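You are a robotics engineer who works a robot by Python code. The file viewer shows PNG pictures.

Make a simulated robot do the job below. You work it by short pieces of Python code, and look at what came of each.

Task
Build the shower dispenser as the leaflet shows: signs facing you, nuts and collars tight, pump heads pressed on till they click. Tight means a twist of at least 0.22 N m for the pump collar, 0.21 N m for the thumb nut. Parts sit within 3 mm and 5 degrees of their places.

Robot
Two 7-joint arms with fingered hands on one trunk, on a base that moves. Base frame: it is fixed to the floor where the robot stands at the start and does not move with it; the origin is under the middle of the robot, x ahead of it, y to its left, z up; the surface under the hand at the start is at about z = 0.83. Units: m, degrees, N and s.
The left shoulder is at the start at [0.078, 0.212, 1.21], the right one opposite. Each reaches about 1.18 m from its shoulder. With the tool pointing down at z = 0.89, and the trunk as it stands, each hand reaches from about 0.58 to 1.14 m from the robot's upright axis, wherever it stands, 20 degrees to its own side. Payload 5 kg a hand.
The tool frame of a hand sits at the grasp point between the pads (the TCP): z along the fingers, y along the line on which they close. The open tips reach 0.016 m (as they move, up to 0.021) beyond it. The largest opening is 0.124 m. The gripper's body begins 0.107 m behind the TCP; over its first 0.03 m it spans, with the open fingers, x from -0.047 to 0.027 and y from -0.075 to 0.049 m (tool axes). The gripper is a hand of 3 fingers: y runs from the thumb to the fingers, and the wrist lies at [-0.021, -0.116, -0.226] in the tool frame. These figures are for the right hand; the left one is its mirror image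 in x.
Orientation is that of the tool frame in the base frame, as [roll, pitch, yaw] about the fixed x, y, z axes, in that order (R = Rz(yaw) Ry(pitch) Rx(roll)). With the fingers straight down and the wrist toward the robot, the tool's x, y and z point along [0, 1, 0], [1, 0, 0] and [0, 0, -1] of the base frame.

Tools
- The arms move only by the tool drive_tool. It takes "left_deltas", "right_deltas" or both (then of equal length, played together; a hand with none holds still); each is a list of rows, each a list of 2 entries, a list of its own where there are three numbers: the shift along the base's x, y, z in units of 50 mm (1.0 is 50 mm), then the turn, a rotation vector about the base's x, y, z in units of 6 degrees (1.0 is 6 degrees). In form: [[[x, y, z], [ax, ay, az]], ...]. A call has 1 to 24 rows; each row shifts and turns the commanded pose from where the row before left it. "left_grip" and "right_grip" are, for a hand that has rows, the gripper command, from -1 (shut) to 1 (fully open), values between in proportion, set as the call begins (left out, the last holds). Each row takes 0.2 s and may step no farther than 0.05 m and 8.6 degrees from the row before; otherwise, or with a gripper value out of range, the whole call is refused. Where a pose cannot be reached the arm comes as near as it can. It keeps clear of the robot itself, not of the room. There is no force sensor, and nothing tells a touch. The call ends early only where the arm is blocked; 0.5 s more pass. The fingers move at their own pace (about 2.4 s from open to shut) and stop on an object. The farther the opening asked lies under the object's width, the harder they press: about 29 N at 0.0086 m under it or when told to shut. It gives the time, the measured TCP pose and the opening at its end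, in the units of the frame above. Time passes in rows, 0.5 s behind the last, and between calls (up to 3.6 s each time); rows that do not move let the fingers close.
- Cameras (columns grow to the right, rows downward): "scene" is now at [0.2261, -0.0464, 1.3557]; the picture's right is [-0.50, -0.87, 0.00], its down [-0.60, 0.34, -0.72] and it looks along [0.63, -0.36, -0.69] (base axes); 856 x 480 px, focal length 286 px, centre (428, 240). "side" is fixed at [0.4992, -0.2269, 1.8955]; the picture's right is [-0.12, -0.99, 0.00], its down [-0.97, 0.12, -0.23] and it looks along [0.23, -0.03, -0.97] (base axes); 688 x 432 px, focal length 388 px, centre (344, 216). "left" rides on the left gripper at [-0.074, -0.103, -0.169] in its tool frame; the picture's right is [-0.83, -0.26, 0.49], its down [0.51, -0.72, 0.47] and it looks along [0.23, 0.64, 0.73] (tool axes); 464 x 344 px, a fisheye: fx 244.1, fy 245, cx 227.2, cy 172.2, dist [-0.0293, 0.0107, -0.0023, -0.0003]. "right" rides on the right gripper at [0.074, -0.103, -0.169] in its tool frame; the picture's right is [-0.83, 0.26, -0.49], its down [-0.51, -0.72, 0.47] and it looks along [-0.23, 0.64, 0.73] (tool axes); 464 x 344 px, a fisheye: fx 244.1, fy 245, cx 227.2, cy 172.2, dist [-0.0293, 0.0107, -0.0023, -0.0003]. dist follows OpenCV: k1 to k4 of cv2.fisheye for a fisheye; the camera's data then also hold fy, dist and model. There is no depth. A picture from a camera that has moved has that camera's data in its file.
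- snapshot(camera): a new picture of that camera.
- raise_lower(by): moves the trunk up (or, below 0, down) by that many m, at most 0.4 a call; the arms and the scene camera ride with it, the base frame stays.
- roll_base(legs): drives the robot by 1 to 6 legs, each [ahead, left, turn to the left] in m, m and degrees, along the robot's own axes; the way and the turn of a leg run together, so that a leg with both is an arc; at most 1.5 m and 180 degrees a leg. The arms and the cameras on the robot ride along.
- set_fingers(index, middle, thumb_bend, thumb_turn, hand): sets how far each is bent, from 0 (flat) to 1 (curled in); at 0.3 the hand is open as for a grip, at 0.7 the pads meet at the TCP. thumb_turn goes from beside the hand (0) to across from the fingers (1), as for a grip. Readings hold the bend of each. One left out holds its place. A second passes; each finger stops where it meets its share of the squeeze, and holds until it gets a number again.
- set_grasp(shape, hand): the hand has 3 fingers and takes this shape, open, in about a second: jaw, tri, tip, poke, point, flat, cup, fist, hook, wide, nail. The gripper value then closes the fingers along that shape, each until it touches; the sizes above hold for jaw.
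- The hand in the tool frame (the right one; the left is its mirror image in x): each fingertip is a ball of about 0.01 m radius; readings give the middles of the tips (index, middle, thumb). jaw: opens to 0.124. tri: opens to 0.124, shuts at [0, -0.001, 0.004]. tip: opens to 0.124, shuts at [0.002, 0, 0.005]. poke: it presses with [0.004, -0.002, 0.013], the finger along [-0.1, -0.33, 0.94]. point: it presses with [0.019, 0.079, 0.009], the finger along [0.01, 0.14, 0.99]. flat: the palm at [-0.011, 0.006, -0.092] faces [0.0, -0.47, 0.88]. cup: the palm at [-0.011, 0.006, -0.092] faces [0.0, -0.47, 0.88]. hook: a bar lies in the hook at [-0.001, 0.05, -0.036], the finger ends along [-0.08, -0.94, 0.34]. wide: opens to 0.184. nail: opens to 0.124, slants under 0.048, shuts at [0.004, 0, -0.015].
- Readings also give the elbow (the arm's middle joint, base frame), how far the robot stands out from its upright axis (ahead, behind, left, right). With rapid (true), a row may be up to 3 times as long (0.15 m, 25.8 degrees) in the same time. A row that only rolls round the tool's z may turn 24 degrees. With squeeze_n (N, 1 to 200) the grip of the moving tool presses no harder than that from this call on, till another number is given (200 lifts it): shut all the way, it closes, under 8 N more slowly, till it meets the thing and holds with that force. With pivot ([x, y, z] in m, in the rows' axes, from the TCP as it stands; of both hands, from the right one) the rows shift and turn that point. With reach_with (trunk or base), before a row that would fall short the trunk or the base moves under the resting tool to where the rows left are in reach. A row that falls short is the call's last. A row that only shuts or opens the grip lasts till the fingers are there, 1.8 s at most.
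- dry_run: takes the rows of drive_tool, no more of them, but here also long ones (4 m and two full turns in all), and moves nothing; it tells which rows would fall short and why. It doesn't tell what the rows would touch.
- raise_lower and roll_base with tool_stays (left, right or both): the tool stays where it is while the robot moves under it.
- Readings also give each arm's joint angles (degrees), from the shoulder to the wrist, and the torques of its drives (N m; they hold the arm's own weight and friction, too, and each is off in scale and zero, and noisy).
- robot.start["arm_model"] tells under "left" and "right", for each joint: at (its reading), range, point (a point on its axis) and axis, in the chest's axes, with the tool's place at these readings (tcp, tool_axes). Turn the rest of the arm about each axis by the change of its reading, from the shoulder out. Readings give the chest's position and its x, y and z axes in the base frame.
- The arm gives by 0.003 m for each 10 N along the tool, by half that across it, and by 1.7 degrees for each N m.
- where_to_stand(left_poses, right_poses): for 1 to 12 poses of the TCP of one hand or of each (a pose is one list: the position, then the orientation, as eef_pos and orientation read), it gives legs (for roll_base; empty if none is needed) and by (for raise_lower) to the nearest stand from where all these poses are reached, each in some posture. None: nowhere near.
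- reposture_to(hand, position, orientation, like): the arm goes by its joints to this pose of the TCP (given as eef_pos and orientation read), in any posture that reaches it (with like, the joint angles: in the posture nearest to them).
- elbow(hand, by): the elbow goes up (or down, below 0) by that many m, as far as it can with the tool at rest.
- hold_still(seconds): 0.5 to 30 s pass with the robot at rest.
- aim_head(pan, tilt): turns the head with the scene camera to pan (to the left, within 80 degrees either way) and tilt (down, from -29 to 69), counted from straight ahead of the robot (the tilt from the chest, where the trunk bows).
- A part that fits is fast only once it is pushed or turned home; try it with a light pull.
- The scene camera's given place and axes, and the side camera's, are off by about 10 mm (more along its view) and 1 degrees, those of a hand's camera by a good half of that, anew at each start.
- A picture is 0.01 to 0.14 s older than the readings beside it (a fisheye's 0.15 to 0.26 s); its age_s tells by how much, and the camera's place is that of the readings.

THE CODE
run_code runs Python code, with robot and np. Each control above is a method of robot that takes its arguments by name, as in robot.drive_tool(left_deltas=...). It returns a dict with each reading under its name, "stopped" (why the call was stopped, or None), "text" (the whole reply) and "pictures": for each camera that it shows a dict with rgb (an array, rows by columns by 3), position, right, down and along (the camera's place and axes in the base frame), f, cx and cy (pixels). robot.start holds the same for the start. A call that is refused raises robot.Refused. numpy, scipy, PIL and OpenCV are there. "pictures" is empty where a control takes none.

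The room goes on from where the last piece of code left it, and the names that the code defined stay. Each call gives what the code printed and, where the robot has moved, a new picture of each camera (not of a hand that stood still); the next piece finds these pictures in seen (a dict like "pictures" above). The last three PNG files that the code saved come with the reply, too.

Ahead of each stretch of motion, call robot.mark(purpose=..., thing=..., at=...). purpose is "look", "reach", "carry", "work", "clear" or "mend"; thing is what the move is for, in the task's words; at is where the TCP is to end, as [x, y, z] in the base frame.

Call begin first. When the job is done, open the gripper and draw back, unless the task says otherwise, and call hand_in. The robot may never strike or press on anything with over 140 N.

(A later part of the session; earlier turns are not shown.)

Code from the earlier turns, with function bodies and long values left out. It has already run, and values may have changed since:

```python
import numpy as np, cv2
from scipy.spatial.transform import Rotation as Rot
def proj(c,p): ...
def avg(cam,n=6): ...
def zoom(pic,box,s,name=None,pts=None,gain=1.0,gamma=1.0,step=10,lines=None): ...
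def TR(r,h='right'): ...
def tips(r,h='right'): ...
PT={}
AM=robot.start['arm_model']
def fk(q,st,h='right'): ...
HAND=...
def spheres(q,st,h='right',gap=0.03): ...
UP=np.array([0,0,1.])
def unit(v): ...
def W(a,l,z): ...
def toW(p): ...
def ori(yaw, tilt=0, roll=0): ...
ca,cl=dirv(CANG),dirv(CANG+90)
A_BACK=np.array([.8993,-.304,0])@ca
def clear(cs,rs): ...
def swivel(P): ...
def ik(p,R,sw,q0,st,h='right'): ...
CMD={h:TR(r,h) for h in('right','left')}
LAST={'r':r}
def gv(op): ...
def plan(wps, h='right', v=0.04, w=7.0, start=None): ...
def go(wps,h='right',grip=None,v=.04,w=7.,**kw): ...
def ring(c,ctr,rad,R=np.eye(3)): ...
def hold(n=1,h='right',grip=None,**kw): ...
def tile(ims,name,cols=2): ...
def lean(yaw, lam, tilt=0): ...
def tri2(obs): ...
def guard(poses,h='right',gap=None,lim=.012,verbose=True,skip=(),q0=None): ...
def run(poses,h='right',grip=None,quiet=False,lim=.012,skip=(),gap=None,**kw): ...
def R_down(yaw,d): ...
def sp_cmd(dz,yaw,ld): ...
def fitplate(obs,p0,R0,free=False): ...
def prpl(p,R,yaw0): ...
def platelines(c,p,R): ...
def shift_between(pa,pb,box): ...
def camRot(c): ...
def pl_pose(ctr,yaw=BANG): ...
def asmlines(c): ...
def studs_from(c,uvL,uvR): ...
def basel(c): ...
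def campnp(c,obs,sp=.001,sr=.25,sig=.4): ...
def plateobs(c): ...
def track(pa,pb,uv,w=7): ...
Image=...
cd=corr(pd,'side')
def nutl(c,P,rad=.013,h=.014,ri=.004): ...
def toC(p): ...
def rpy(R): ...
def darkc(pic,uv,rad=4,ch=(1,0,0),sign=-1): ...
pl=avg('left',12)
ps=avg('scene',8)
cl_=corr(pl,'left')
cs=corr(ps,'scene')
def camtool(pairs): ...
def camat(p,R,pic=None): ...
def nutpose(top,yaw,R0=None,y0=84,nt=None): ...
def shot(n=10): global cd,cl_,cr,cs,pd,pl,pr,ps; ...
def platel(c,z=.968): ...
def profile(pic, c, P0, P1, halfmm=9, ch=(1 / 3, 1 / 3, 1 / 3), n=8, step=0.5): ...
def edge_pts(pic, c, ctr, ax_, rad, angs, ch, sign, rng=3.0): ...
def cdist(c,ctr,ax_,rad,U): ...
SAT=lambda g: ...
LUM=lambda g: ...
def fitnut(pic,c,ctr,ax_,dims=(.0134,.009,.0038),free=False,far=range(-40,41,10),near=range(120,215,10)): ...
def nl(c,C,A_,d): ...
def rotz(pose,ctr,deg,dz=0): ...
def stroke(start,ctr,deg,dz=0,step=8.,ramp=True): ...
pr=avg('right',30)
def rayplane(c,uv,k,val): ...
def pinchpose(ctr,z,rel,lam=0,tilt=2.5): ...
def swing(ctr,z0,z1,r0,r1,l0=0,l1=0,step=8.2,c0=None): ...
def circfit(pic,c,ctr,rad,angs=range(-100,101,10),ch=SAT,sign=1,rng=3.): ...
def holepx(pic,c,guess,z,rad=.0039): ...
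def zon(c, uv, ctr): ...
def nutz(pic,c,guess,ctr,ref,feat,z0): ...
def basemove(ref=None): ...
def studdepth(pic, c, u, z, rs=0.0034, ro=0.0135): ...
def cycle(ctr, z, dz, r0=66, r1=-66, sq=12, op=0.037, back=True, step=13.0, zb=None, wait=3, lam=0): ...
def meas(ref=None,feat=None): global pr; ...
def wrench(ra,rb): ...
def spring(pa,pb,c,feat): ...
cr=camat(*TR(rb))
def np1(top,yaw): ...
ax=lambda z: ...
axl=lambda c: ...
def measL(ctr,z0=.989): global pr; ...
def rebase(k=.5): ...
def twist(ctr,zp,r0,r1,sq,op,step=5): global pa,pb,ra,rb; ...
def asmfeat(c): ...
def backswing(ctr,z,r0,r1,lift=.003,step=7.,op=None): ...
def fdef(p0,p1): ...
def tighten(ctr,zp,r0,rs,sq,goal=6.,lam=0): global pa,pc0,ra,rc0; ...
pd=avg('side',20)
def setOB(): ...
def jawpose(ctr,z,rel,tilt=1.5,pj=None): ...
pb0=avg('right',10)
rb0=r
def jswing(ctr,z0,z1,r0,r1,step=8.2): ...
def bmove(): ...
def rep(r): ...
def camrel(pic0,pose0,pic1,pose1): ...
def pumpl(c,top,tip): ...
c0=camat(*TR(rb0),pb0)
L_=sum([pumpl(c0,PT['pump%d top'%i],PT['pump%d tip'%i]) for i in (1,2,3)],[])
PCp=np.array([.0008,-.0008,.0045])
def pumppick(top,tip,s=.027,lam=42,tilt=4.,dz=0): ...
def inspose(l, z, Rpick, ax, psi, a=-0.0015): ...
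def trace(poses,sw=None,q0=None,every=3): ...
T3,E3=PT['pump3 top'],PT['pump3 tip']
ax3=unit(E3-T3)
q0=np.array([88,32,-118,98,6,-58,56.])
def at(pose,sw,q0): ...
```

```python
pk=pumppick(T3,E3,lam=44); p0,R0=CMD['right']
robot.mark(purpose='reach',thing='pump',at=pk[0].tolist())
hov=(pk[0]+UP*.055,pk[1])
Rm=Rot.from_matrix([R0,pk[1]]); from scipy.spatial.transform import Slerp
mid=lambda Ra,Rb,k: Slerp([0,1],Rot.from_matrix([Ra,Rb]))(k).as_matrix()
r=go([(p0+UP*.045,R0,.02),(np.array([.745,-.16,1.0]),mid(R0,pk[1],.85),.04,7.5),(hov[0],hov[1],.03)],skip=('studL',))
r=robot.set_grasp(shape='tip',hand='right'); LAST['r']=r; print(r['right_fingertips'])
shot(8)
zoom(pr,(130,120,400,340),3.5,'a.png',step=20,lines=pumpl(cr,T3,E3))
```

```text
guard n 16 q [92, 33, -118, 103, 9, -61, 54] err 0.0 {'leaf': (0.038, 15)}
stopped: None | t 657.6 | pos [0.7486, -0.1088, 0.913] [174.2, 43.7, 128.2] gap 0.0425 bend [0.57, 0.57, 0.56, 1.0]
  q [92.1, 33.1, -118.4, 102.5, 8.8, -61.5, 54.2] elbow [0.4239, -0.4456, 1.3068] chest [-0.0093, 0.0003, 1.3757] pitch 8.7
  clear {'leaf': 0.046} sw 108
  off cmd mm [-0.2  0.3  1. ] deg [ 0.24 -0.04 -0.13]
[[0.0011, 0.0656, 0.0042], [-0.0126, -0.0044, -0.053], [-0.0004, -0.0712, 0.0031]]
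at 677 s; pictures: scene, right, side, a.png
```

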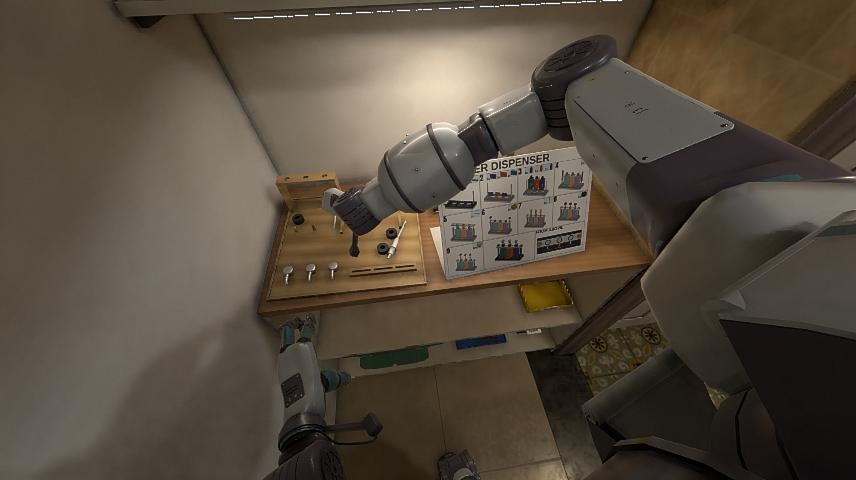

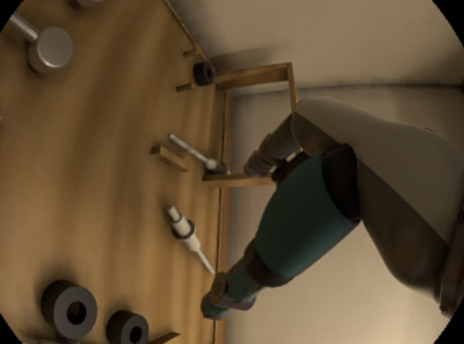

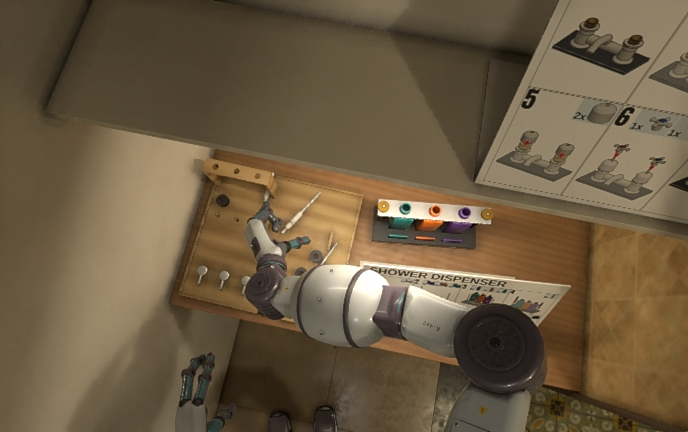

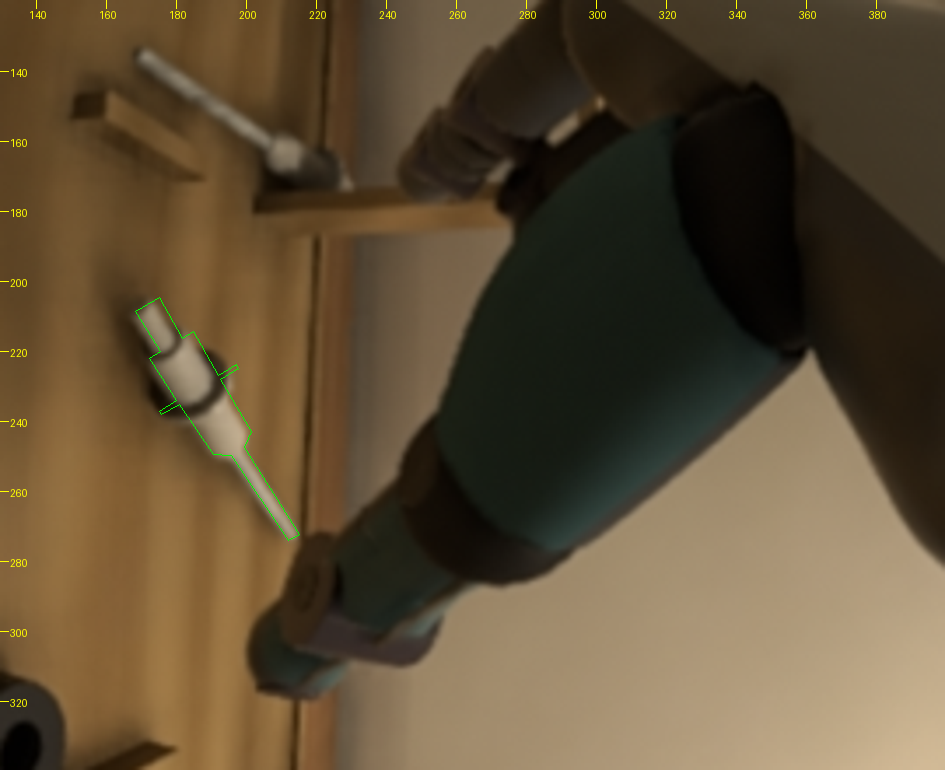

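```python
r=go([(pk[0]+UP*.02,pk[1],.007),(pk[0]+UP*.0005,pk[1],.007)],grip=gv(.032))
print(tips(r).round(4),r['right_fingertips'],'target',(T3+ax3*.027).round(4))
pr=avg('right',8); cr=camat(*TR(r),pr)
zoom(pr,(170,160,320,310),6,'a.png',step=20,lines=pumpl(cr,T3,E3),pts=[proj(cr,t) for t in tips(r)[[0,2]]])
```

```text
guard n 10 q [88, 31, -119, 98, 4, -60, 57] err 0.0 {'leaf': (0.025, 9)}
stopped: None | t 681.6 | pos [0.7497, -0.1087, 0.8577] [174.2, 43.6, 128.2] gap 0.0308 bend [0.63, 0.93, 0.6, 1.0]
  q [87.7, 31.2, -119.5, 97.6, 4.5, -59.7, 57.5] elbow [0.4264, -0.4326, 1.2742] chest [-0.0094, 0.0004, 1.3758] pitch 8.7
  clear {'leaf': 0.025, 'top': 0.046} sw 109
  off cmd mm [0.9 0.4 0.2] deg [ 0.32  0.02 -0.13]
[[ 0.766  -0.0964  0.8553]
 [ 0.7235 -0.0916  0.9079]
 [ 0.733  -0.1265  0.8534]] [[0.0014, 0.0201, 0.0041], [-0.0131, -0.0042, -0.0575], [0.0003, -0.0246, 0.0032]] target [ 0.7501 -0.1113  0.8531]
at 682 s; pictures: scene, right, side, a.png
```

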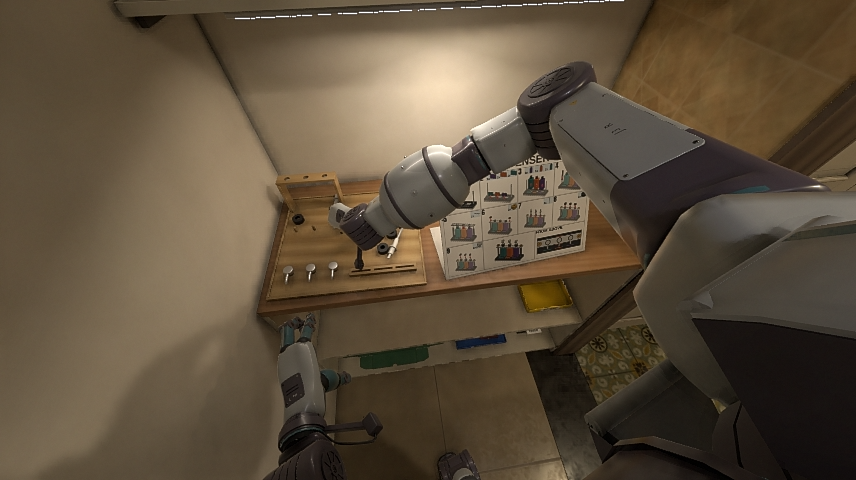

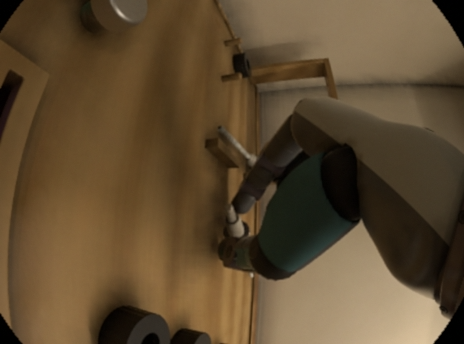

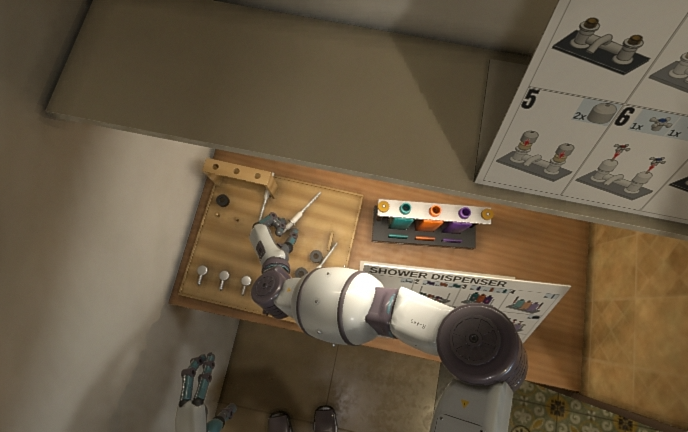

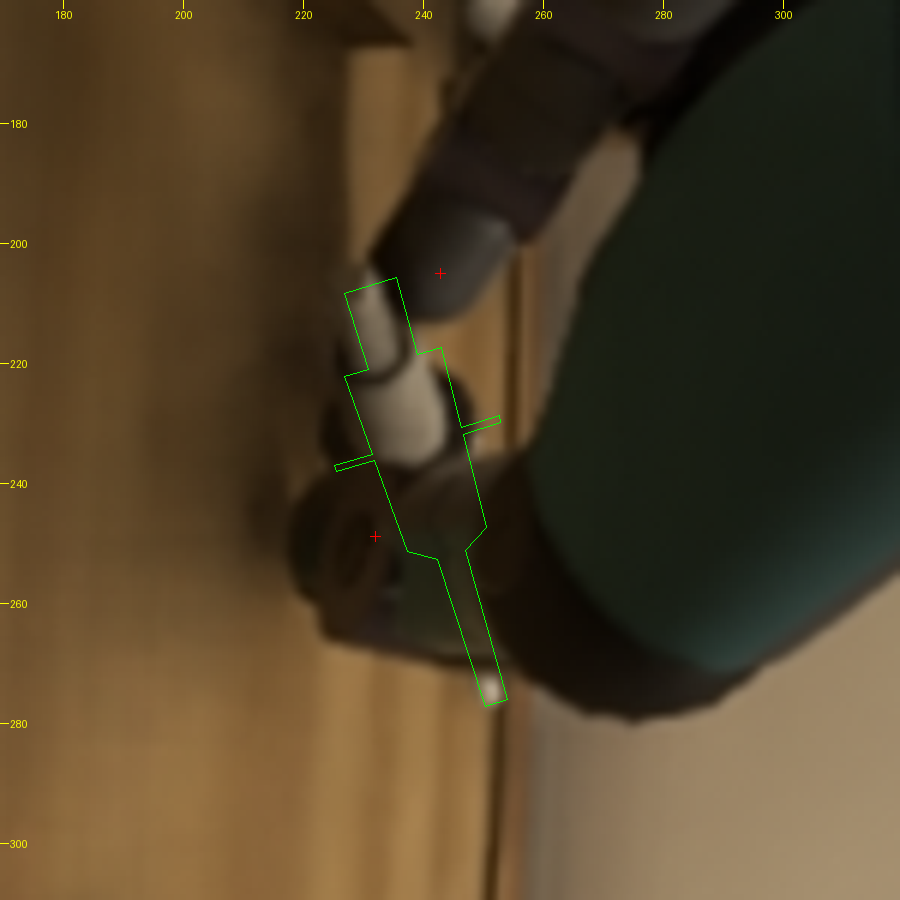

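```python
pk=(CMD['right'][0]-UP*.0012,pk[1])
r=run([pk]*4,grip=-1,squeeze_n=10,quiet=True); rep(r); print(tips(r).round(4))
robot.mark(purpose='carry',thing='pump',at=inspose(.072,1.008,pk[1],ax3,-3)[0].tolist())
r=go([(pk[0]+UP*.05,pk[1],.015)],quiet=True); rep(r)
shot(8)
Tn,En=T3+UP*.05,E3+UP*.05
zoom(pr,(170,160,320,310),6,'a.png',step=20,lines=pumpl(cr,Tn,En)); zoom(pl,(280,80,400,170),7,'b.png',lines=pumpl(cl_,Tn,En),gain=1.3); zoom(pd,(250,170,350,260),8,'c.png',lines=pumpl(cd,Tn,En))
```

```text
gap 0.0102 tips [[2.8, 14.0, 5.0], [-13.1, -4.2, -57.5], [0.6, -16.3, 4.0]] off [-0.1 -1.1  0.9] [ 0.32  0.02 -0.13] [-0.93, 0.12, 0.43] None
[[ 0.7603 -0.1016  0.8527]
 [ 0.7225 -0.0931  0.9074]
 [ 0.7384 -0.1227  0.8527]]
gap 0.0094 tips [[2.6, 13.6, 4.6], [-13.1, -3.7, -71.8], [0.3, -15.3, 2.5]] off [ 1.  -0.4  0.5] [ 0.32  0.02 -0.13] [-0.88, 0.13, 0.34] None
at 684 s; pictures: scene, right, side, a.png, b.png, c.png
```

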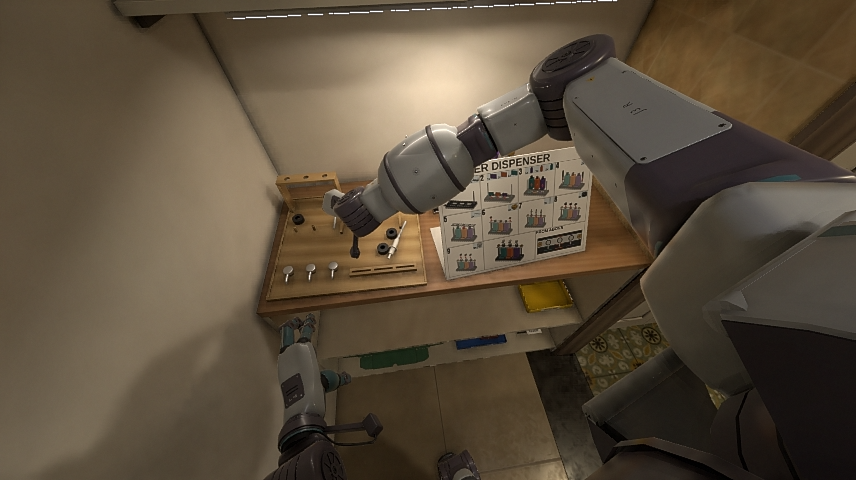

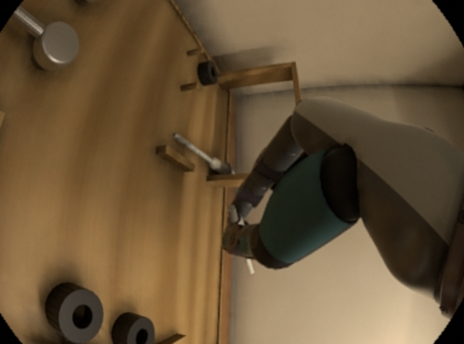

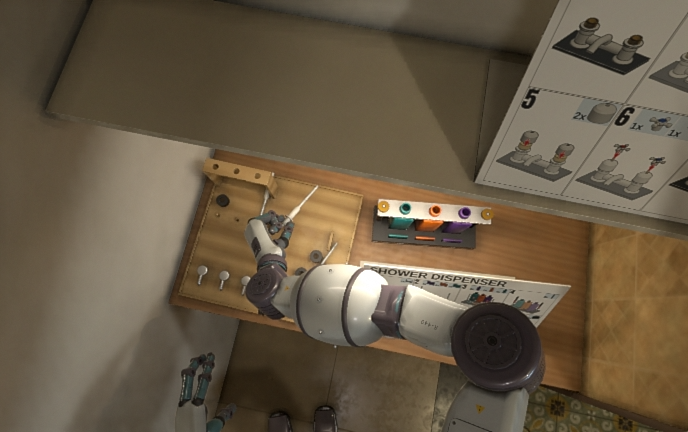

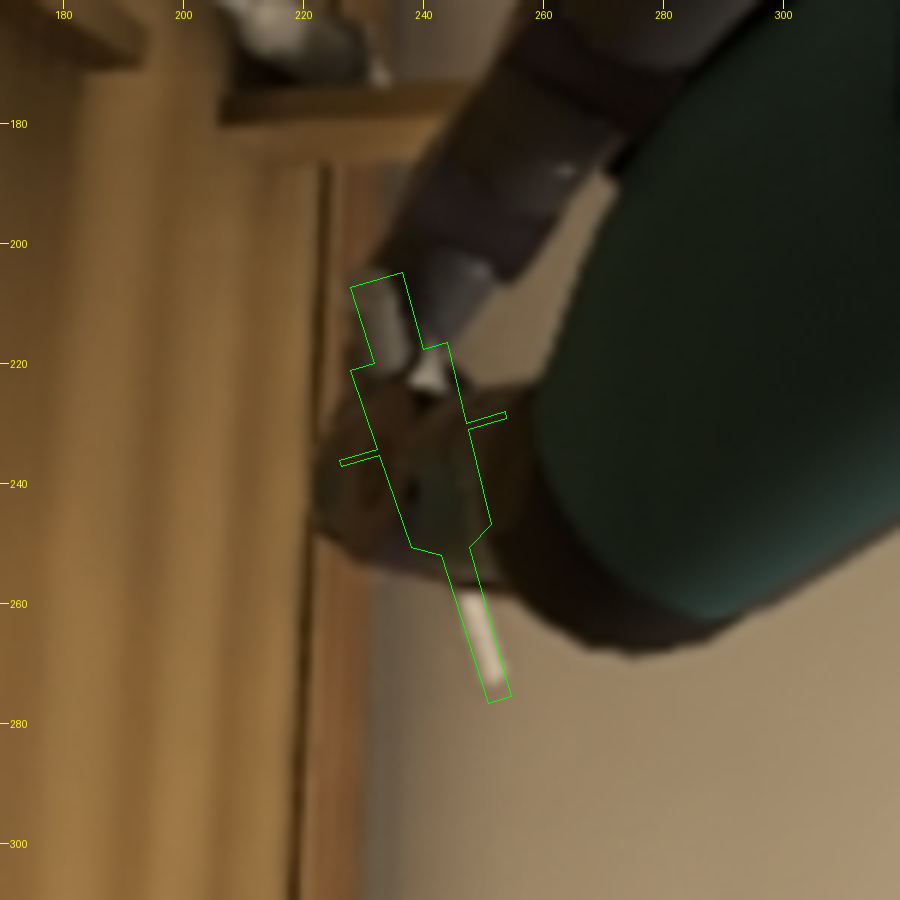

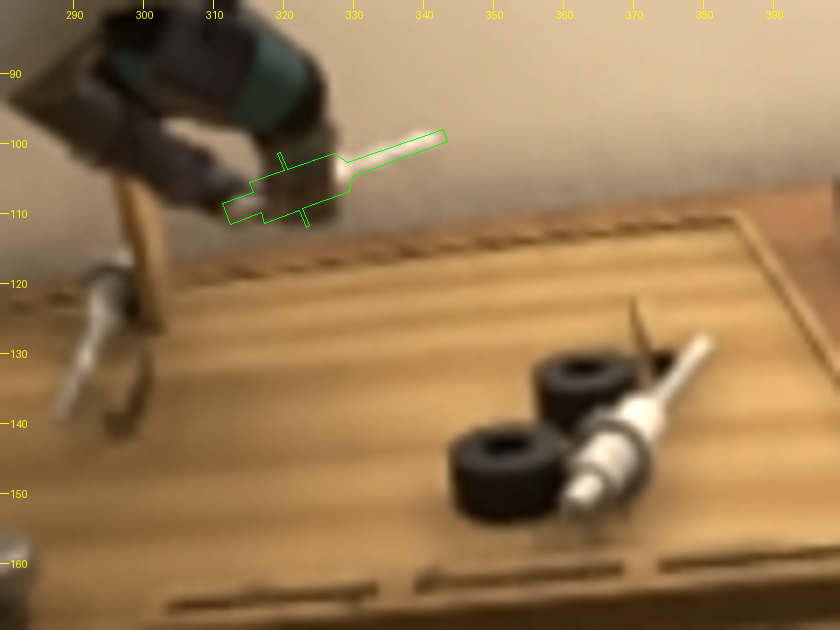

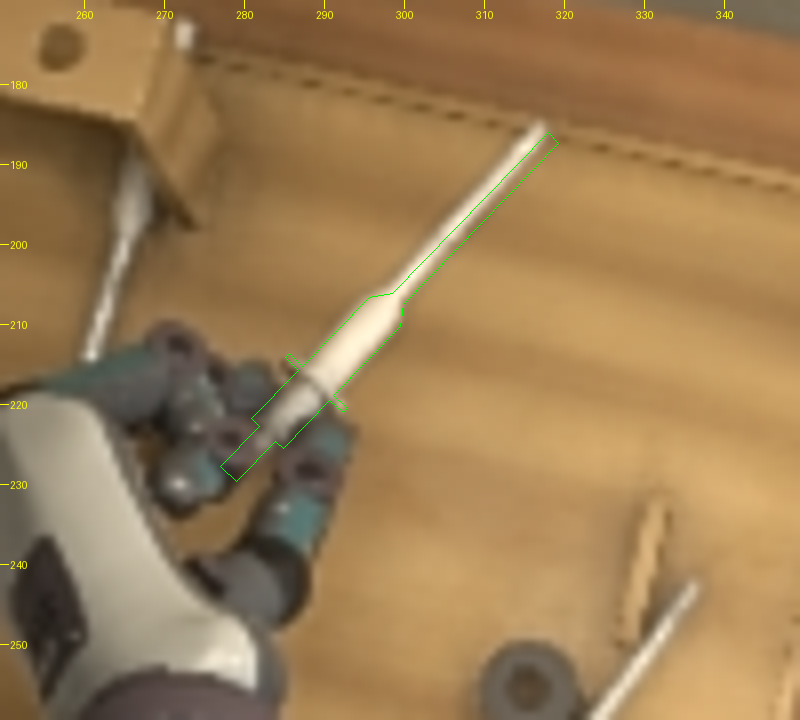

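```python
E,res=tri2([(cr,(251.8,272.6)),(cl_,(341.5,98.7)),(cd,(316.9,185.3))]); print(E,res,En)
p,R=TR(LAST['r']); pin=tips(LAST['r'])[[0,2]].mean(0); print(pin,np.linalg.norm(E-pin))
PIN=np.array([.0015,-.0008,.004]); AXT=unit(R.T@(E-p)-PIN); print(AXT,R.T@ax3)
def inspose(l,z,psi,a=-.0015,axt=None):
    at_=AXT if axt is None else axt; y=np.array([0,1.,0]); y=unit(y-at_*(y@at_)); Mt=np.array([np.cross(y,at_),y,at_]).T
    R=ori(psi)@Mt.T; return W(a,l,z)-R@PIN,R
def tubepath(P_,every=2):
    for i,(p,R) in enumerate(P_):
        if i%every==0 or i==len(P_)-1:
            e=p+R@(PIN+AXT*.131); print(i,'tcp',toW(p).round(3),'tube',toW(e).round(3),'wall %.3f'%(A_BACK-e@ca))
ins=inspose(.072,1.129,-3); p0,R0=CMD['right']
P1=plan([(p0+UP*.06,mid(R0,ins[1],.1),.035),(W(-.01,.25,1.10),mid(R0,ins[1],.65),.04,7.5),(W(-.002,.15,1.135),ins[1],.04,7.5),(ins[0],ins[1],.025)])
tubepath(P1); guard(P1)
```

```text
[ 0.842  -0.2036  0.8901] [array([ 0.6, -0.2]), array([0.1, 0.7]), array([0.4, 0.2])] [ 0.838  -0.2076  0.8916]
[ 0.7503 -0.1109  0.9032] 0.13098357574969222
[-0.6489  0.0355  0.76  ] [-0.6588 -0.0038  0.7523]
0 tcp [-0.043  0.371  0.918] tube [0.066 0.297 0.898] wall 0.088
2 tcp [-0.04   0.362  0.975] tube [0.06  0.284 0.933] wall 0.093
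4 tcp [-0.031  0.328  1.014] tube [0.054 0.252 0.945] wall 0.094
6 tcp [-0.022  0.293  1.052] tube [0.045 0.226 0.959] wall 0.100
8 tcp [-0.012  0.258  1.09 ] tube [0.034 0.206 0.977] wall 0.108
10 tcp [-0.007  0.216  1.112] tube [0.019 0.184 0.986] wall 0.121
12 tcp [-0.004  0.171  1.128] tube [0.003 0.162 0.995] wall 0.134
14 tcp [-0.001  0.123  1.134] tube [-0.003  0.127  1.001] wall 0.136
16 tcp [-0.     0.077  1.131] tube [-0.002  0.081  0.998] wall 0.129
17 tcp [-0.     0.068  1.131] tube [-0.002  0.072  0.998] wall 0.128
guard n 18 q [99, 73, -99, 90, 121, -36, 16] err 0.0 {'shelf': (0.017, 10)}
at 684 s; pictures: none, as the robot has not moved
```

```python
P1=plan([(p0+UP*.06,mid(R0,ins[1],.1),.035),(W(-.04,.25,1.095),mid(R0,ins[1],.65),.04,7.5),(W(-.022,.15,1.133),ins[1],.04,7.5),(ins[0],ins[1],.025)])
if guard(P1,lim=.022):
    r=run(P1); shot(10); p,R=TR(r); Tn=p+R@(PIN-AXT*.026); En=p+R@(PIN+AXT*.131); print(toW(Tn),toW(En))
    nk=lambda c,l:[ring(c,W(-.0015,l,.990),.012),ring(c,W(-.0015,l,.990),.0092)]
    a=zoom(pr,(200,220,310,320),5,lines=pumpl(cr,Tn,En)+nk(cr,.072)); b=zoom(pl,(380,0,464,80),6,lines=pumpl(cl_,Tn,En)+nk(cl_,.072)); c=zoom(ps,(415,105,485,175),7,lines=pumpl(cs,Tn,En)+nk(cs,.072)); d=zoom(pd,(370,160,440,230),7,lines=pumpl(cd,Tn,En)+nk(cd,.072))
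    tile([a,b,c,d],'a.png')
```

```text
guard n 18 q [99, 73, -100, 90, 121, -36, 16] err 0.0 {'shelf': (0.019, 15)}
at 684 s; pictures: none, as the robot has not moved
```

```python
ins=inspose(.072,1.128,-5)
P1=plan([(p0+UP*.06,mid(R0,ins[1],.1),.035),(W(-.04,.25,1.095),mid(R0,ins[1],.65),.04,7.5),(W(-.022,.15,1.131),ins[1],.04,7.5),(ins[0],ins[1],.025)])
nk=lambda c,l:[ring(c,W(-.0015,l,.990),.012),ring(c,W(-.0015,l,.990),.0092)]
def pumpview(l):
    shot(10); p,R=TR(LAST['r']); Tn=p+R@(PIN-AXT*.026); En=p+R@(PIN+AXT*.131); print('top',toW(Tn).round(4),'tip',toW(En).round(4))
    out=[]
    for pic,c,w,s in ((pr,cr,50,5),(pl,cl_,36,7),(ps,cs,36,7),(pd,cd,36,7)):
        u=proj(c,W(0,l,1.005)); out.append(zoom(pic,(u[0]-w,u[1]-w,u[0]+w,u[1]+w),s,lines=pumpl(c,Tn,En)+nk(c,l)))
    tile(out,'a.png')
r=run(P1,lim=.018); pumpview(.072)
```

```text
guard n 18 q [99, 74, -100, 91, 118, -34, 20] err 0.0 {'shelf': (0.021, 17)}
stopped: None | t 688.4 | pos [0.7309, -0.4147, 1.1293] [-177.0, -40.7, 83.0] gap 0.0081 bend [0.66, 1.0, 0.68, 1.0]
  q [96.9, 73.7, -97.1, 90.6, 117.1, -35.0, 20.6] elbow [0.177, -0.6637, 1.3607] chest [-0.0087, 0.0003, 1.3743] pitch 8.9
  clear {'shelf': 0.022, 'back': 0.062, 'right': 0.067} sw 96
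  off cmd mm [ 1.3 -0.6 -0.7] deg [ 0.27  0.22 -0.05]
top [0.     0.0716 1.1533] tip [-0.0007  0.0722  0.9963]
at 688 s; pictures: scene, right, side, a.png
```

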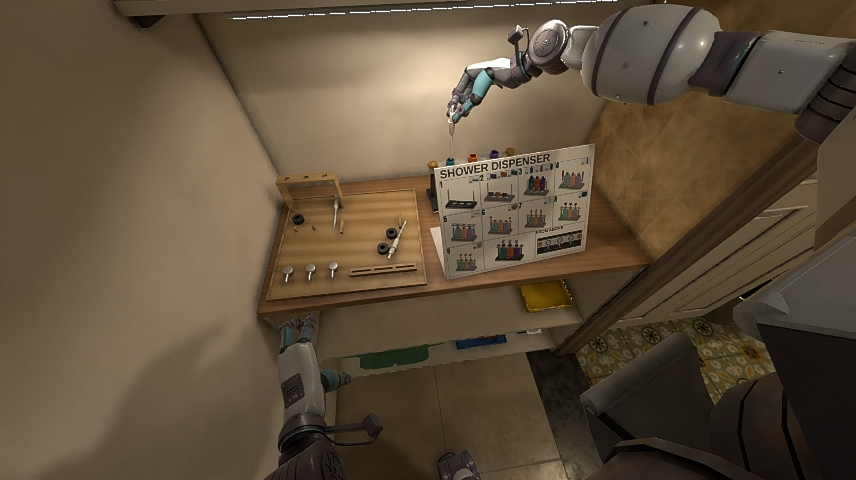

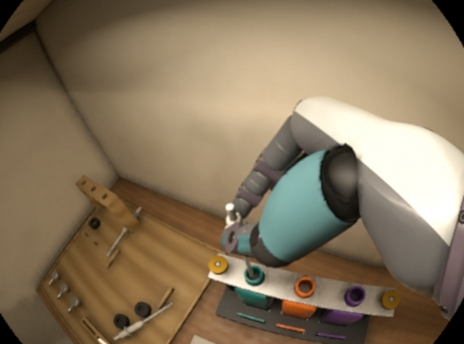

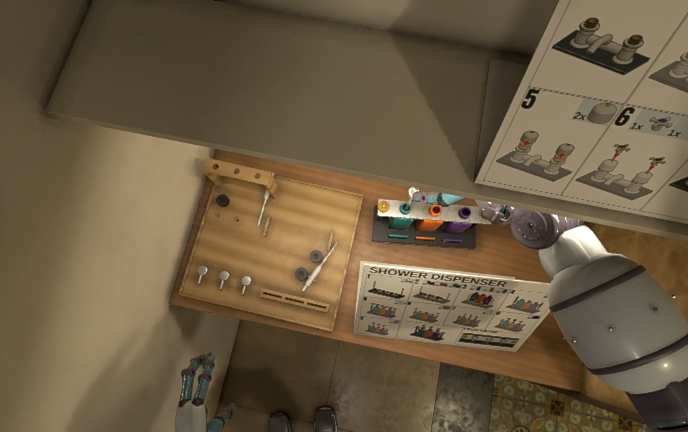

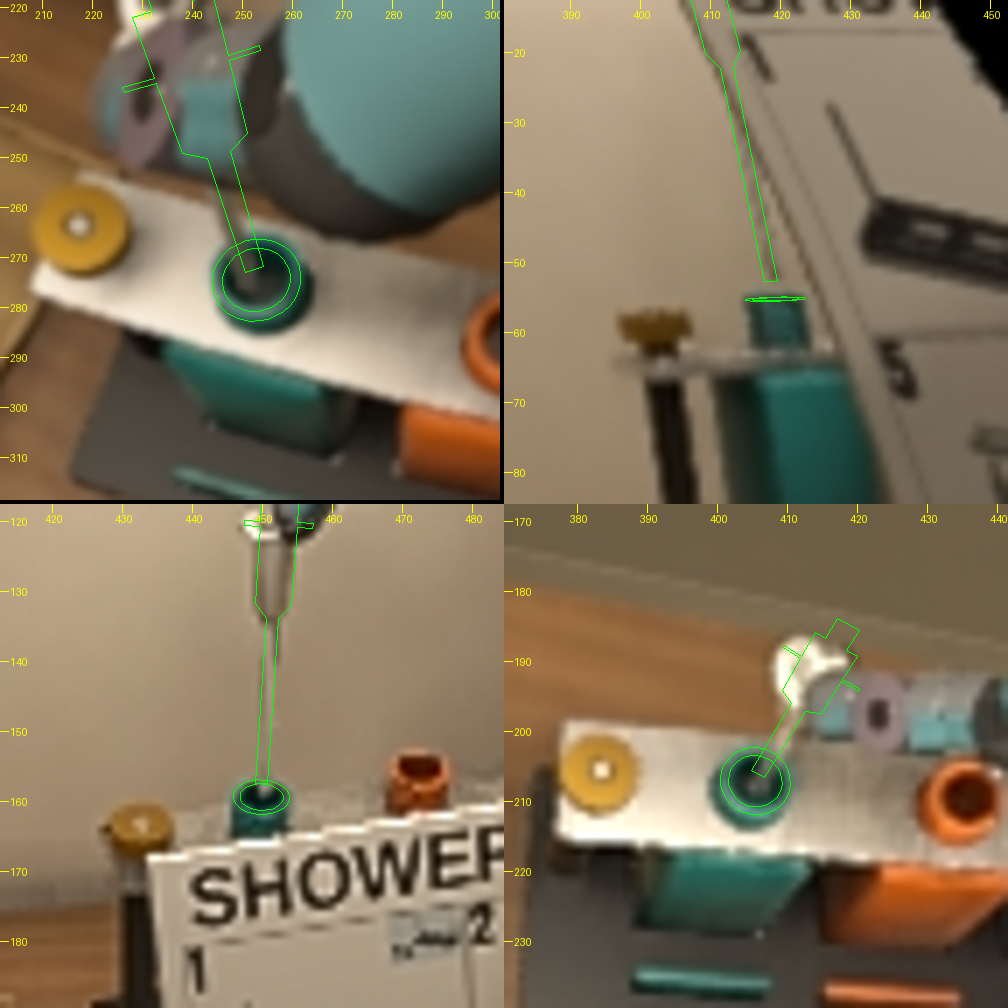

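```python
print(LAST['r']['right_fingertips'])
tile([zoom(pr,(210,195,280,290),7,gamma=.7),zoom(ps,(435,98,475,168),9.5,gamma=.9),zoom(pd,(392,178,432,218),14,gamma=1.),zoom(pl,(395,0,435,70),9.5)],'a.png')
```

```text
[[0.0025, 0.0139, 0.0039], [-0.0131, -0.0037, -0.0718], [0.0007, -0.0155, 0.0035]]
at 688 s; pictures: a.png
```

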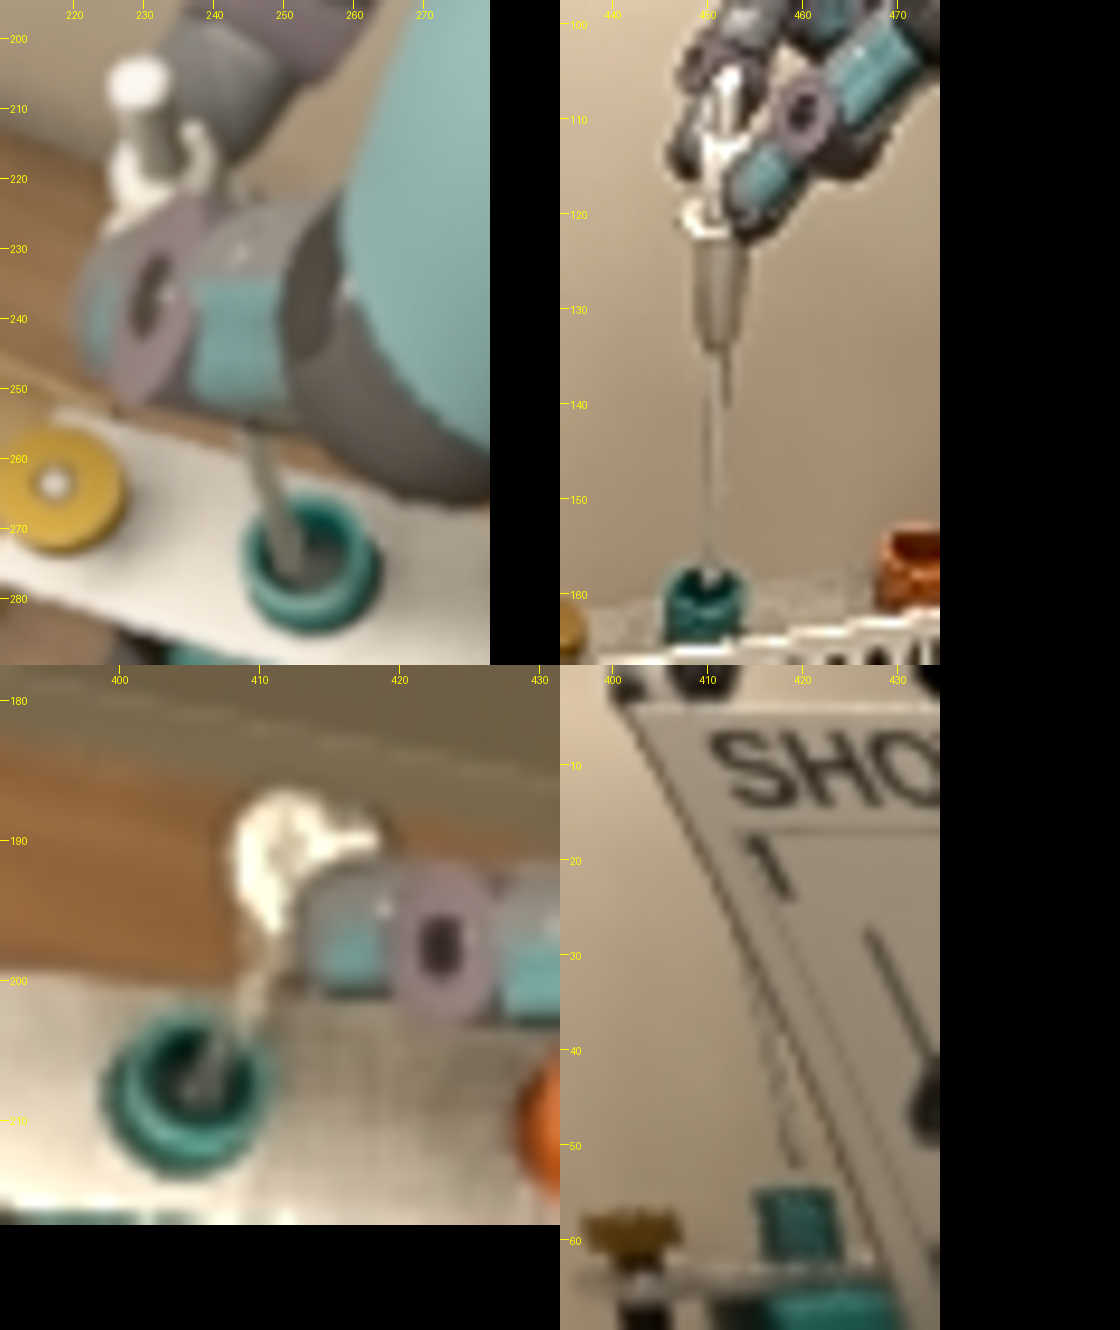

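```python
Tt,res=tri2([(cr,(229.3,206.3)),(cs,(452.2,104.8))]); Et,res2=tri2([(cr,(250.6,274)),(cs,(450.3,158.2)),(cd,(405.8,207.5)),(cl_,(419.1,52))]); print(toW(Tt),res,toW(Et),res2)
s=inspose(.0705,1.048,-5)
r=go([(inspose(.0705,1.11,-5)[0],s[1],.012),(s[0],s[1],.02)],lim=.018,quiet=True); rep(r); pumpview(.072)
```

```text
[0.0003 0.0742 1.154 ] [array([-0.1, -0.2]), array([0.2, 0.2])] [-0.0045  0.0728  0.9981] [array([0.3, 0.5]), array([-0.2, -0.5]), array([-0.2, -0.1]), array([-0.1,  0.1])]
gap 0.0084 tips [[2.5, 13.9, 3.9], [-13.1, -3.7, -71.8], [0.7, -15.5, 3.5]] off [1.5 0.4 0.8] [0.27 0.22 0.05] [0.68, 1.47, 0.29] None
top [0.     0.0711 1.0748] tip [-0.0007  0.0717  0.9178]
at 690 s; pictures: scene, right, side, a.png
```

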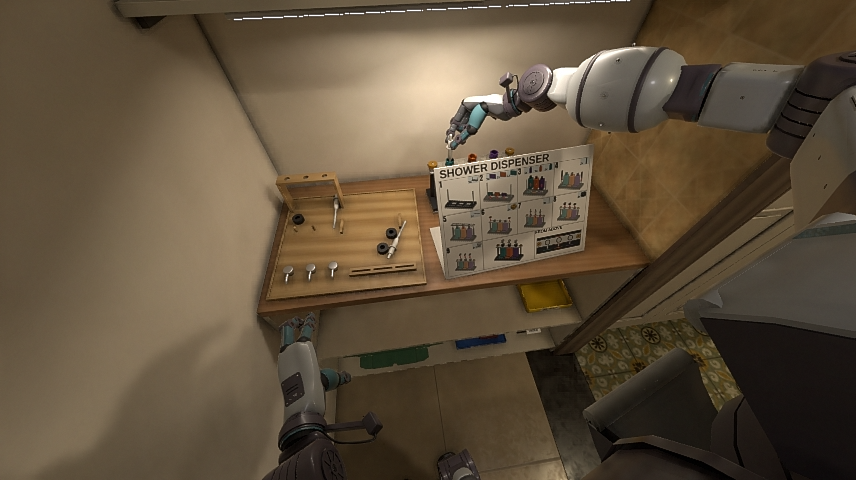

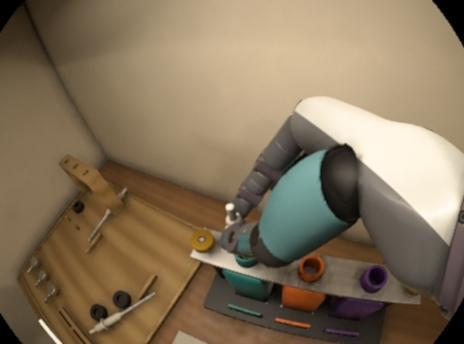

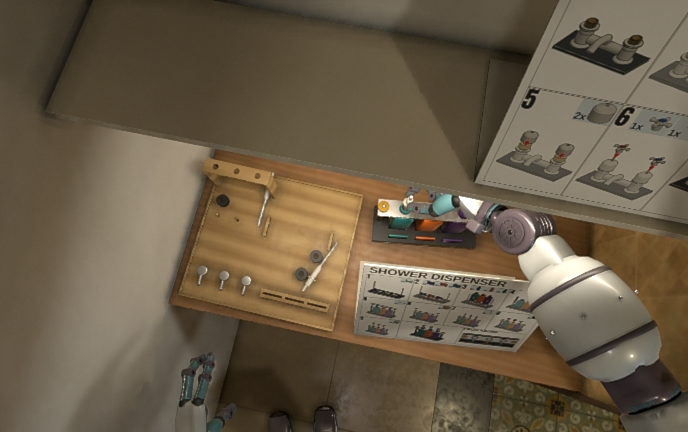

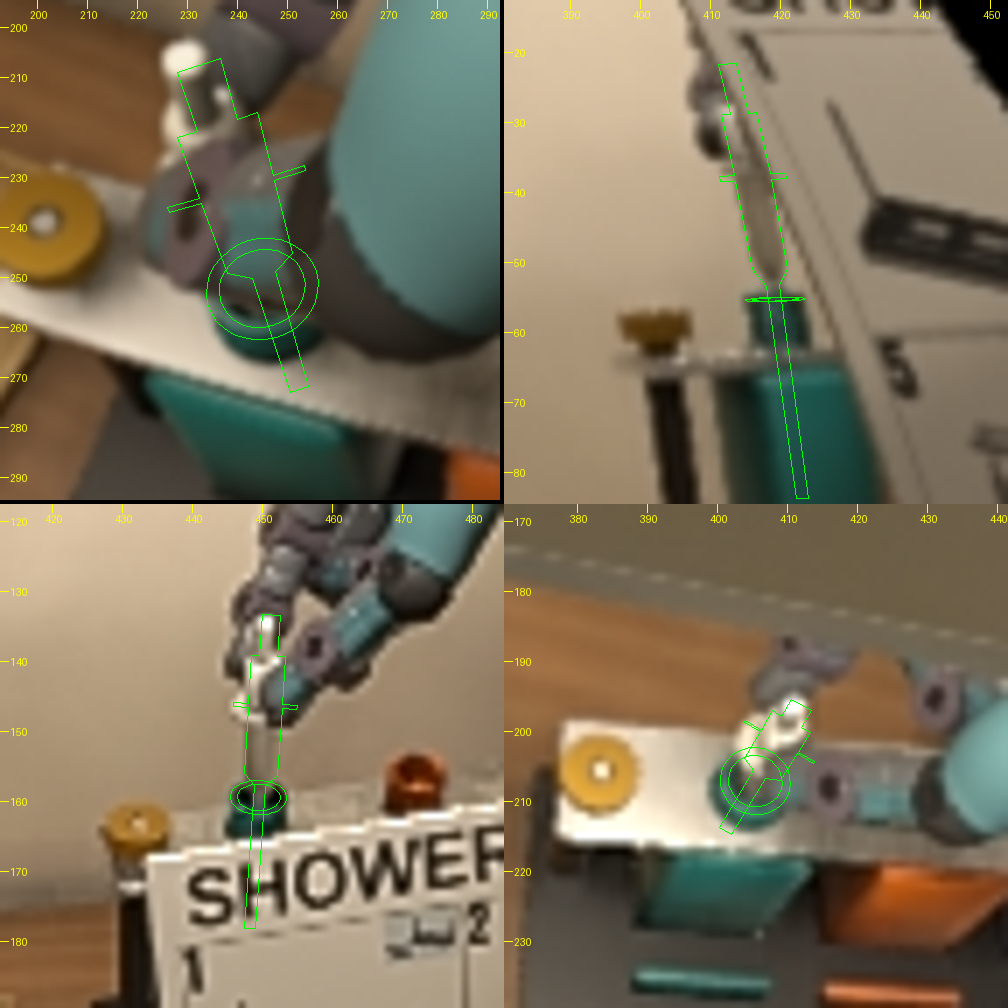

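```python
s=inspose(.070,1.0055,-5,a=-.002)
r=go([(s[0],s[1],.012)],lim=.018,quiet=True); rep(r); pumpview(.072); Image.open('a.png').save('b.png')
robot.mark(purpose='clear',thing='pump',at=(s[0]+UP*.05).tolist())
r=hold(1,grip=gv(.036),quiet=True); rep(r); pumpview(.072)
```

```text
gap 0.0098 tips [[2.5, 13.9, 3.9], [-13.1, -3.7, -71.8], [0.3, -14.6, 2.4]] off [ 1.6 -0.2  2. ] [ 0.27  0.22 -0.05] [0.6, 1.38, 0.24] None
top [-0.0003  0.07    1.0335] tip [-0.001   0.0706  0.8765]
gap 0.0363 tips [[1.3, 28.0, 5.2], [-12.9, -4.9, -57.5], [0.5, -29.4, 2.9]] off [ 1.6 -0.1  1.9] [ 0.27  0.22 -0.05] [0.76, 1.25, 0.18] None
top [-0.0003  0.0701  1.0334] tip [-0.001   0.0707  0.8764]
at 693 s; pictures: scene, right, side, b.png, a.png
```

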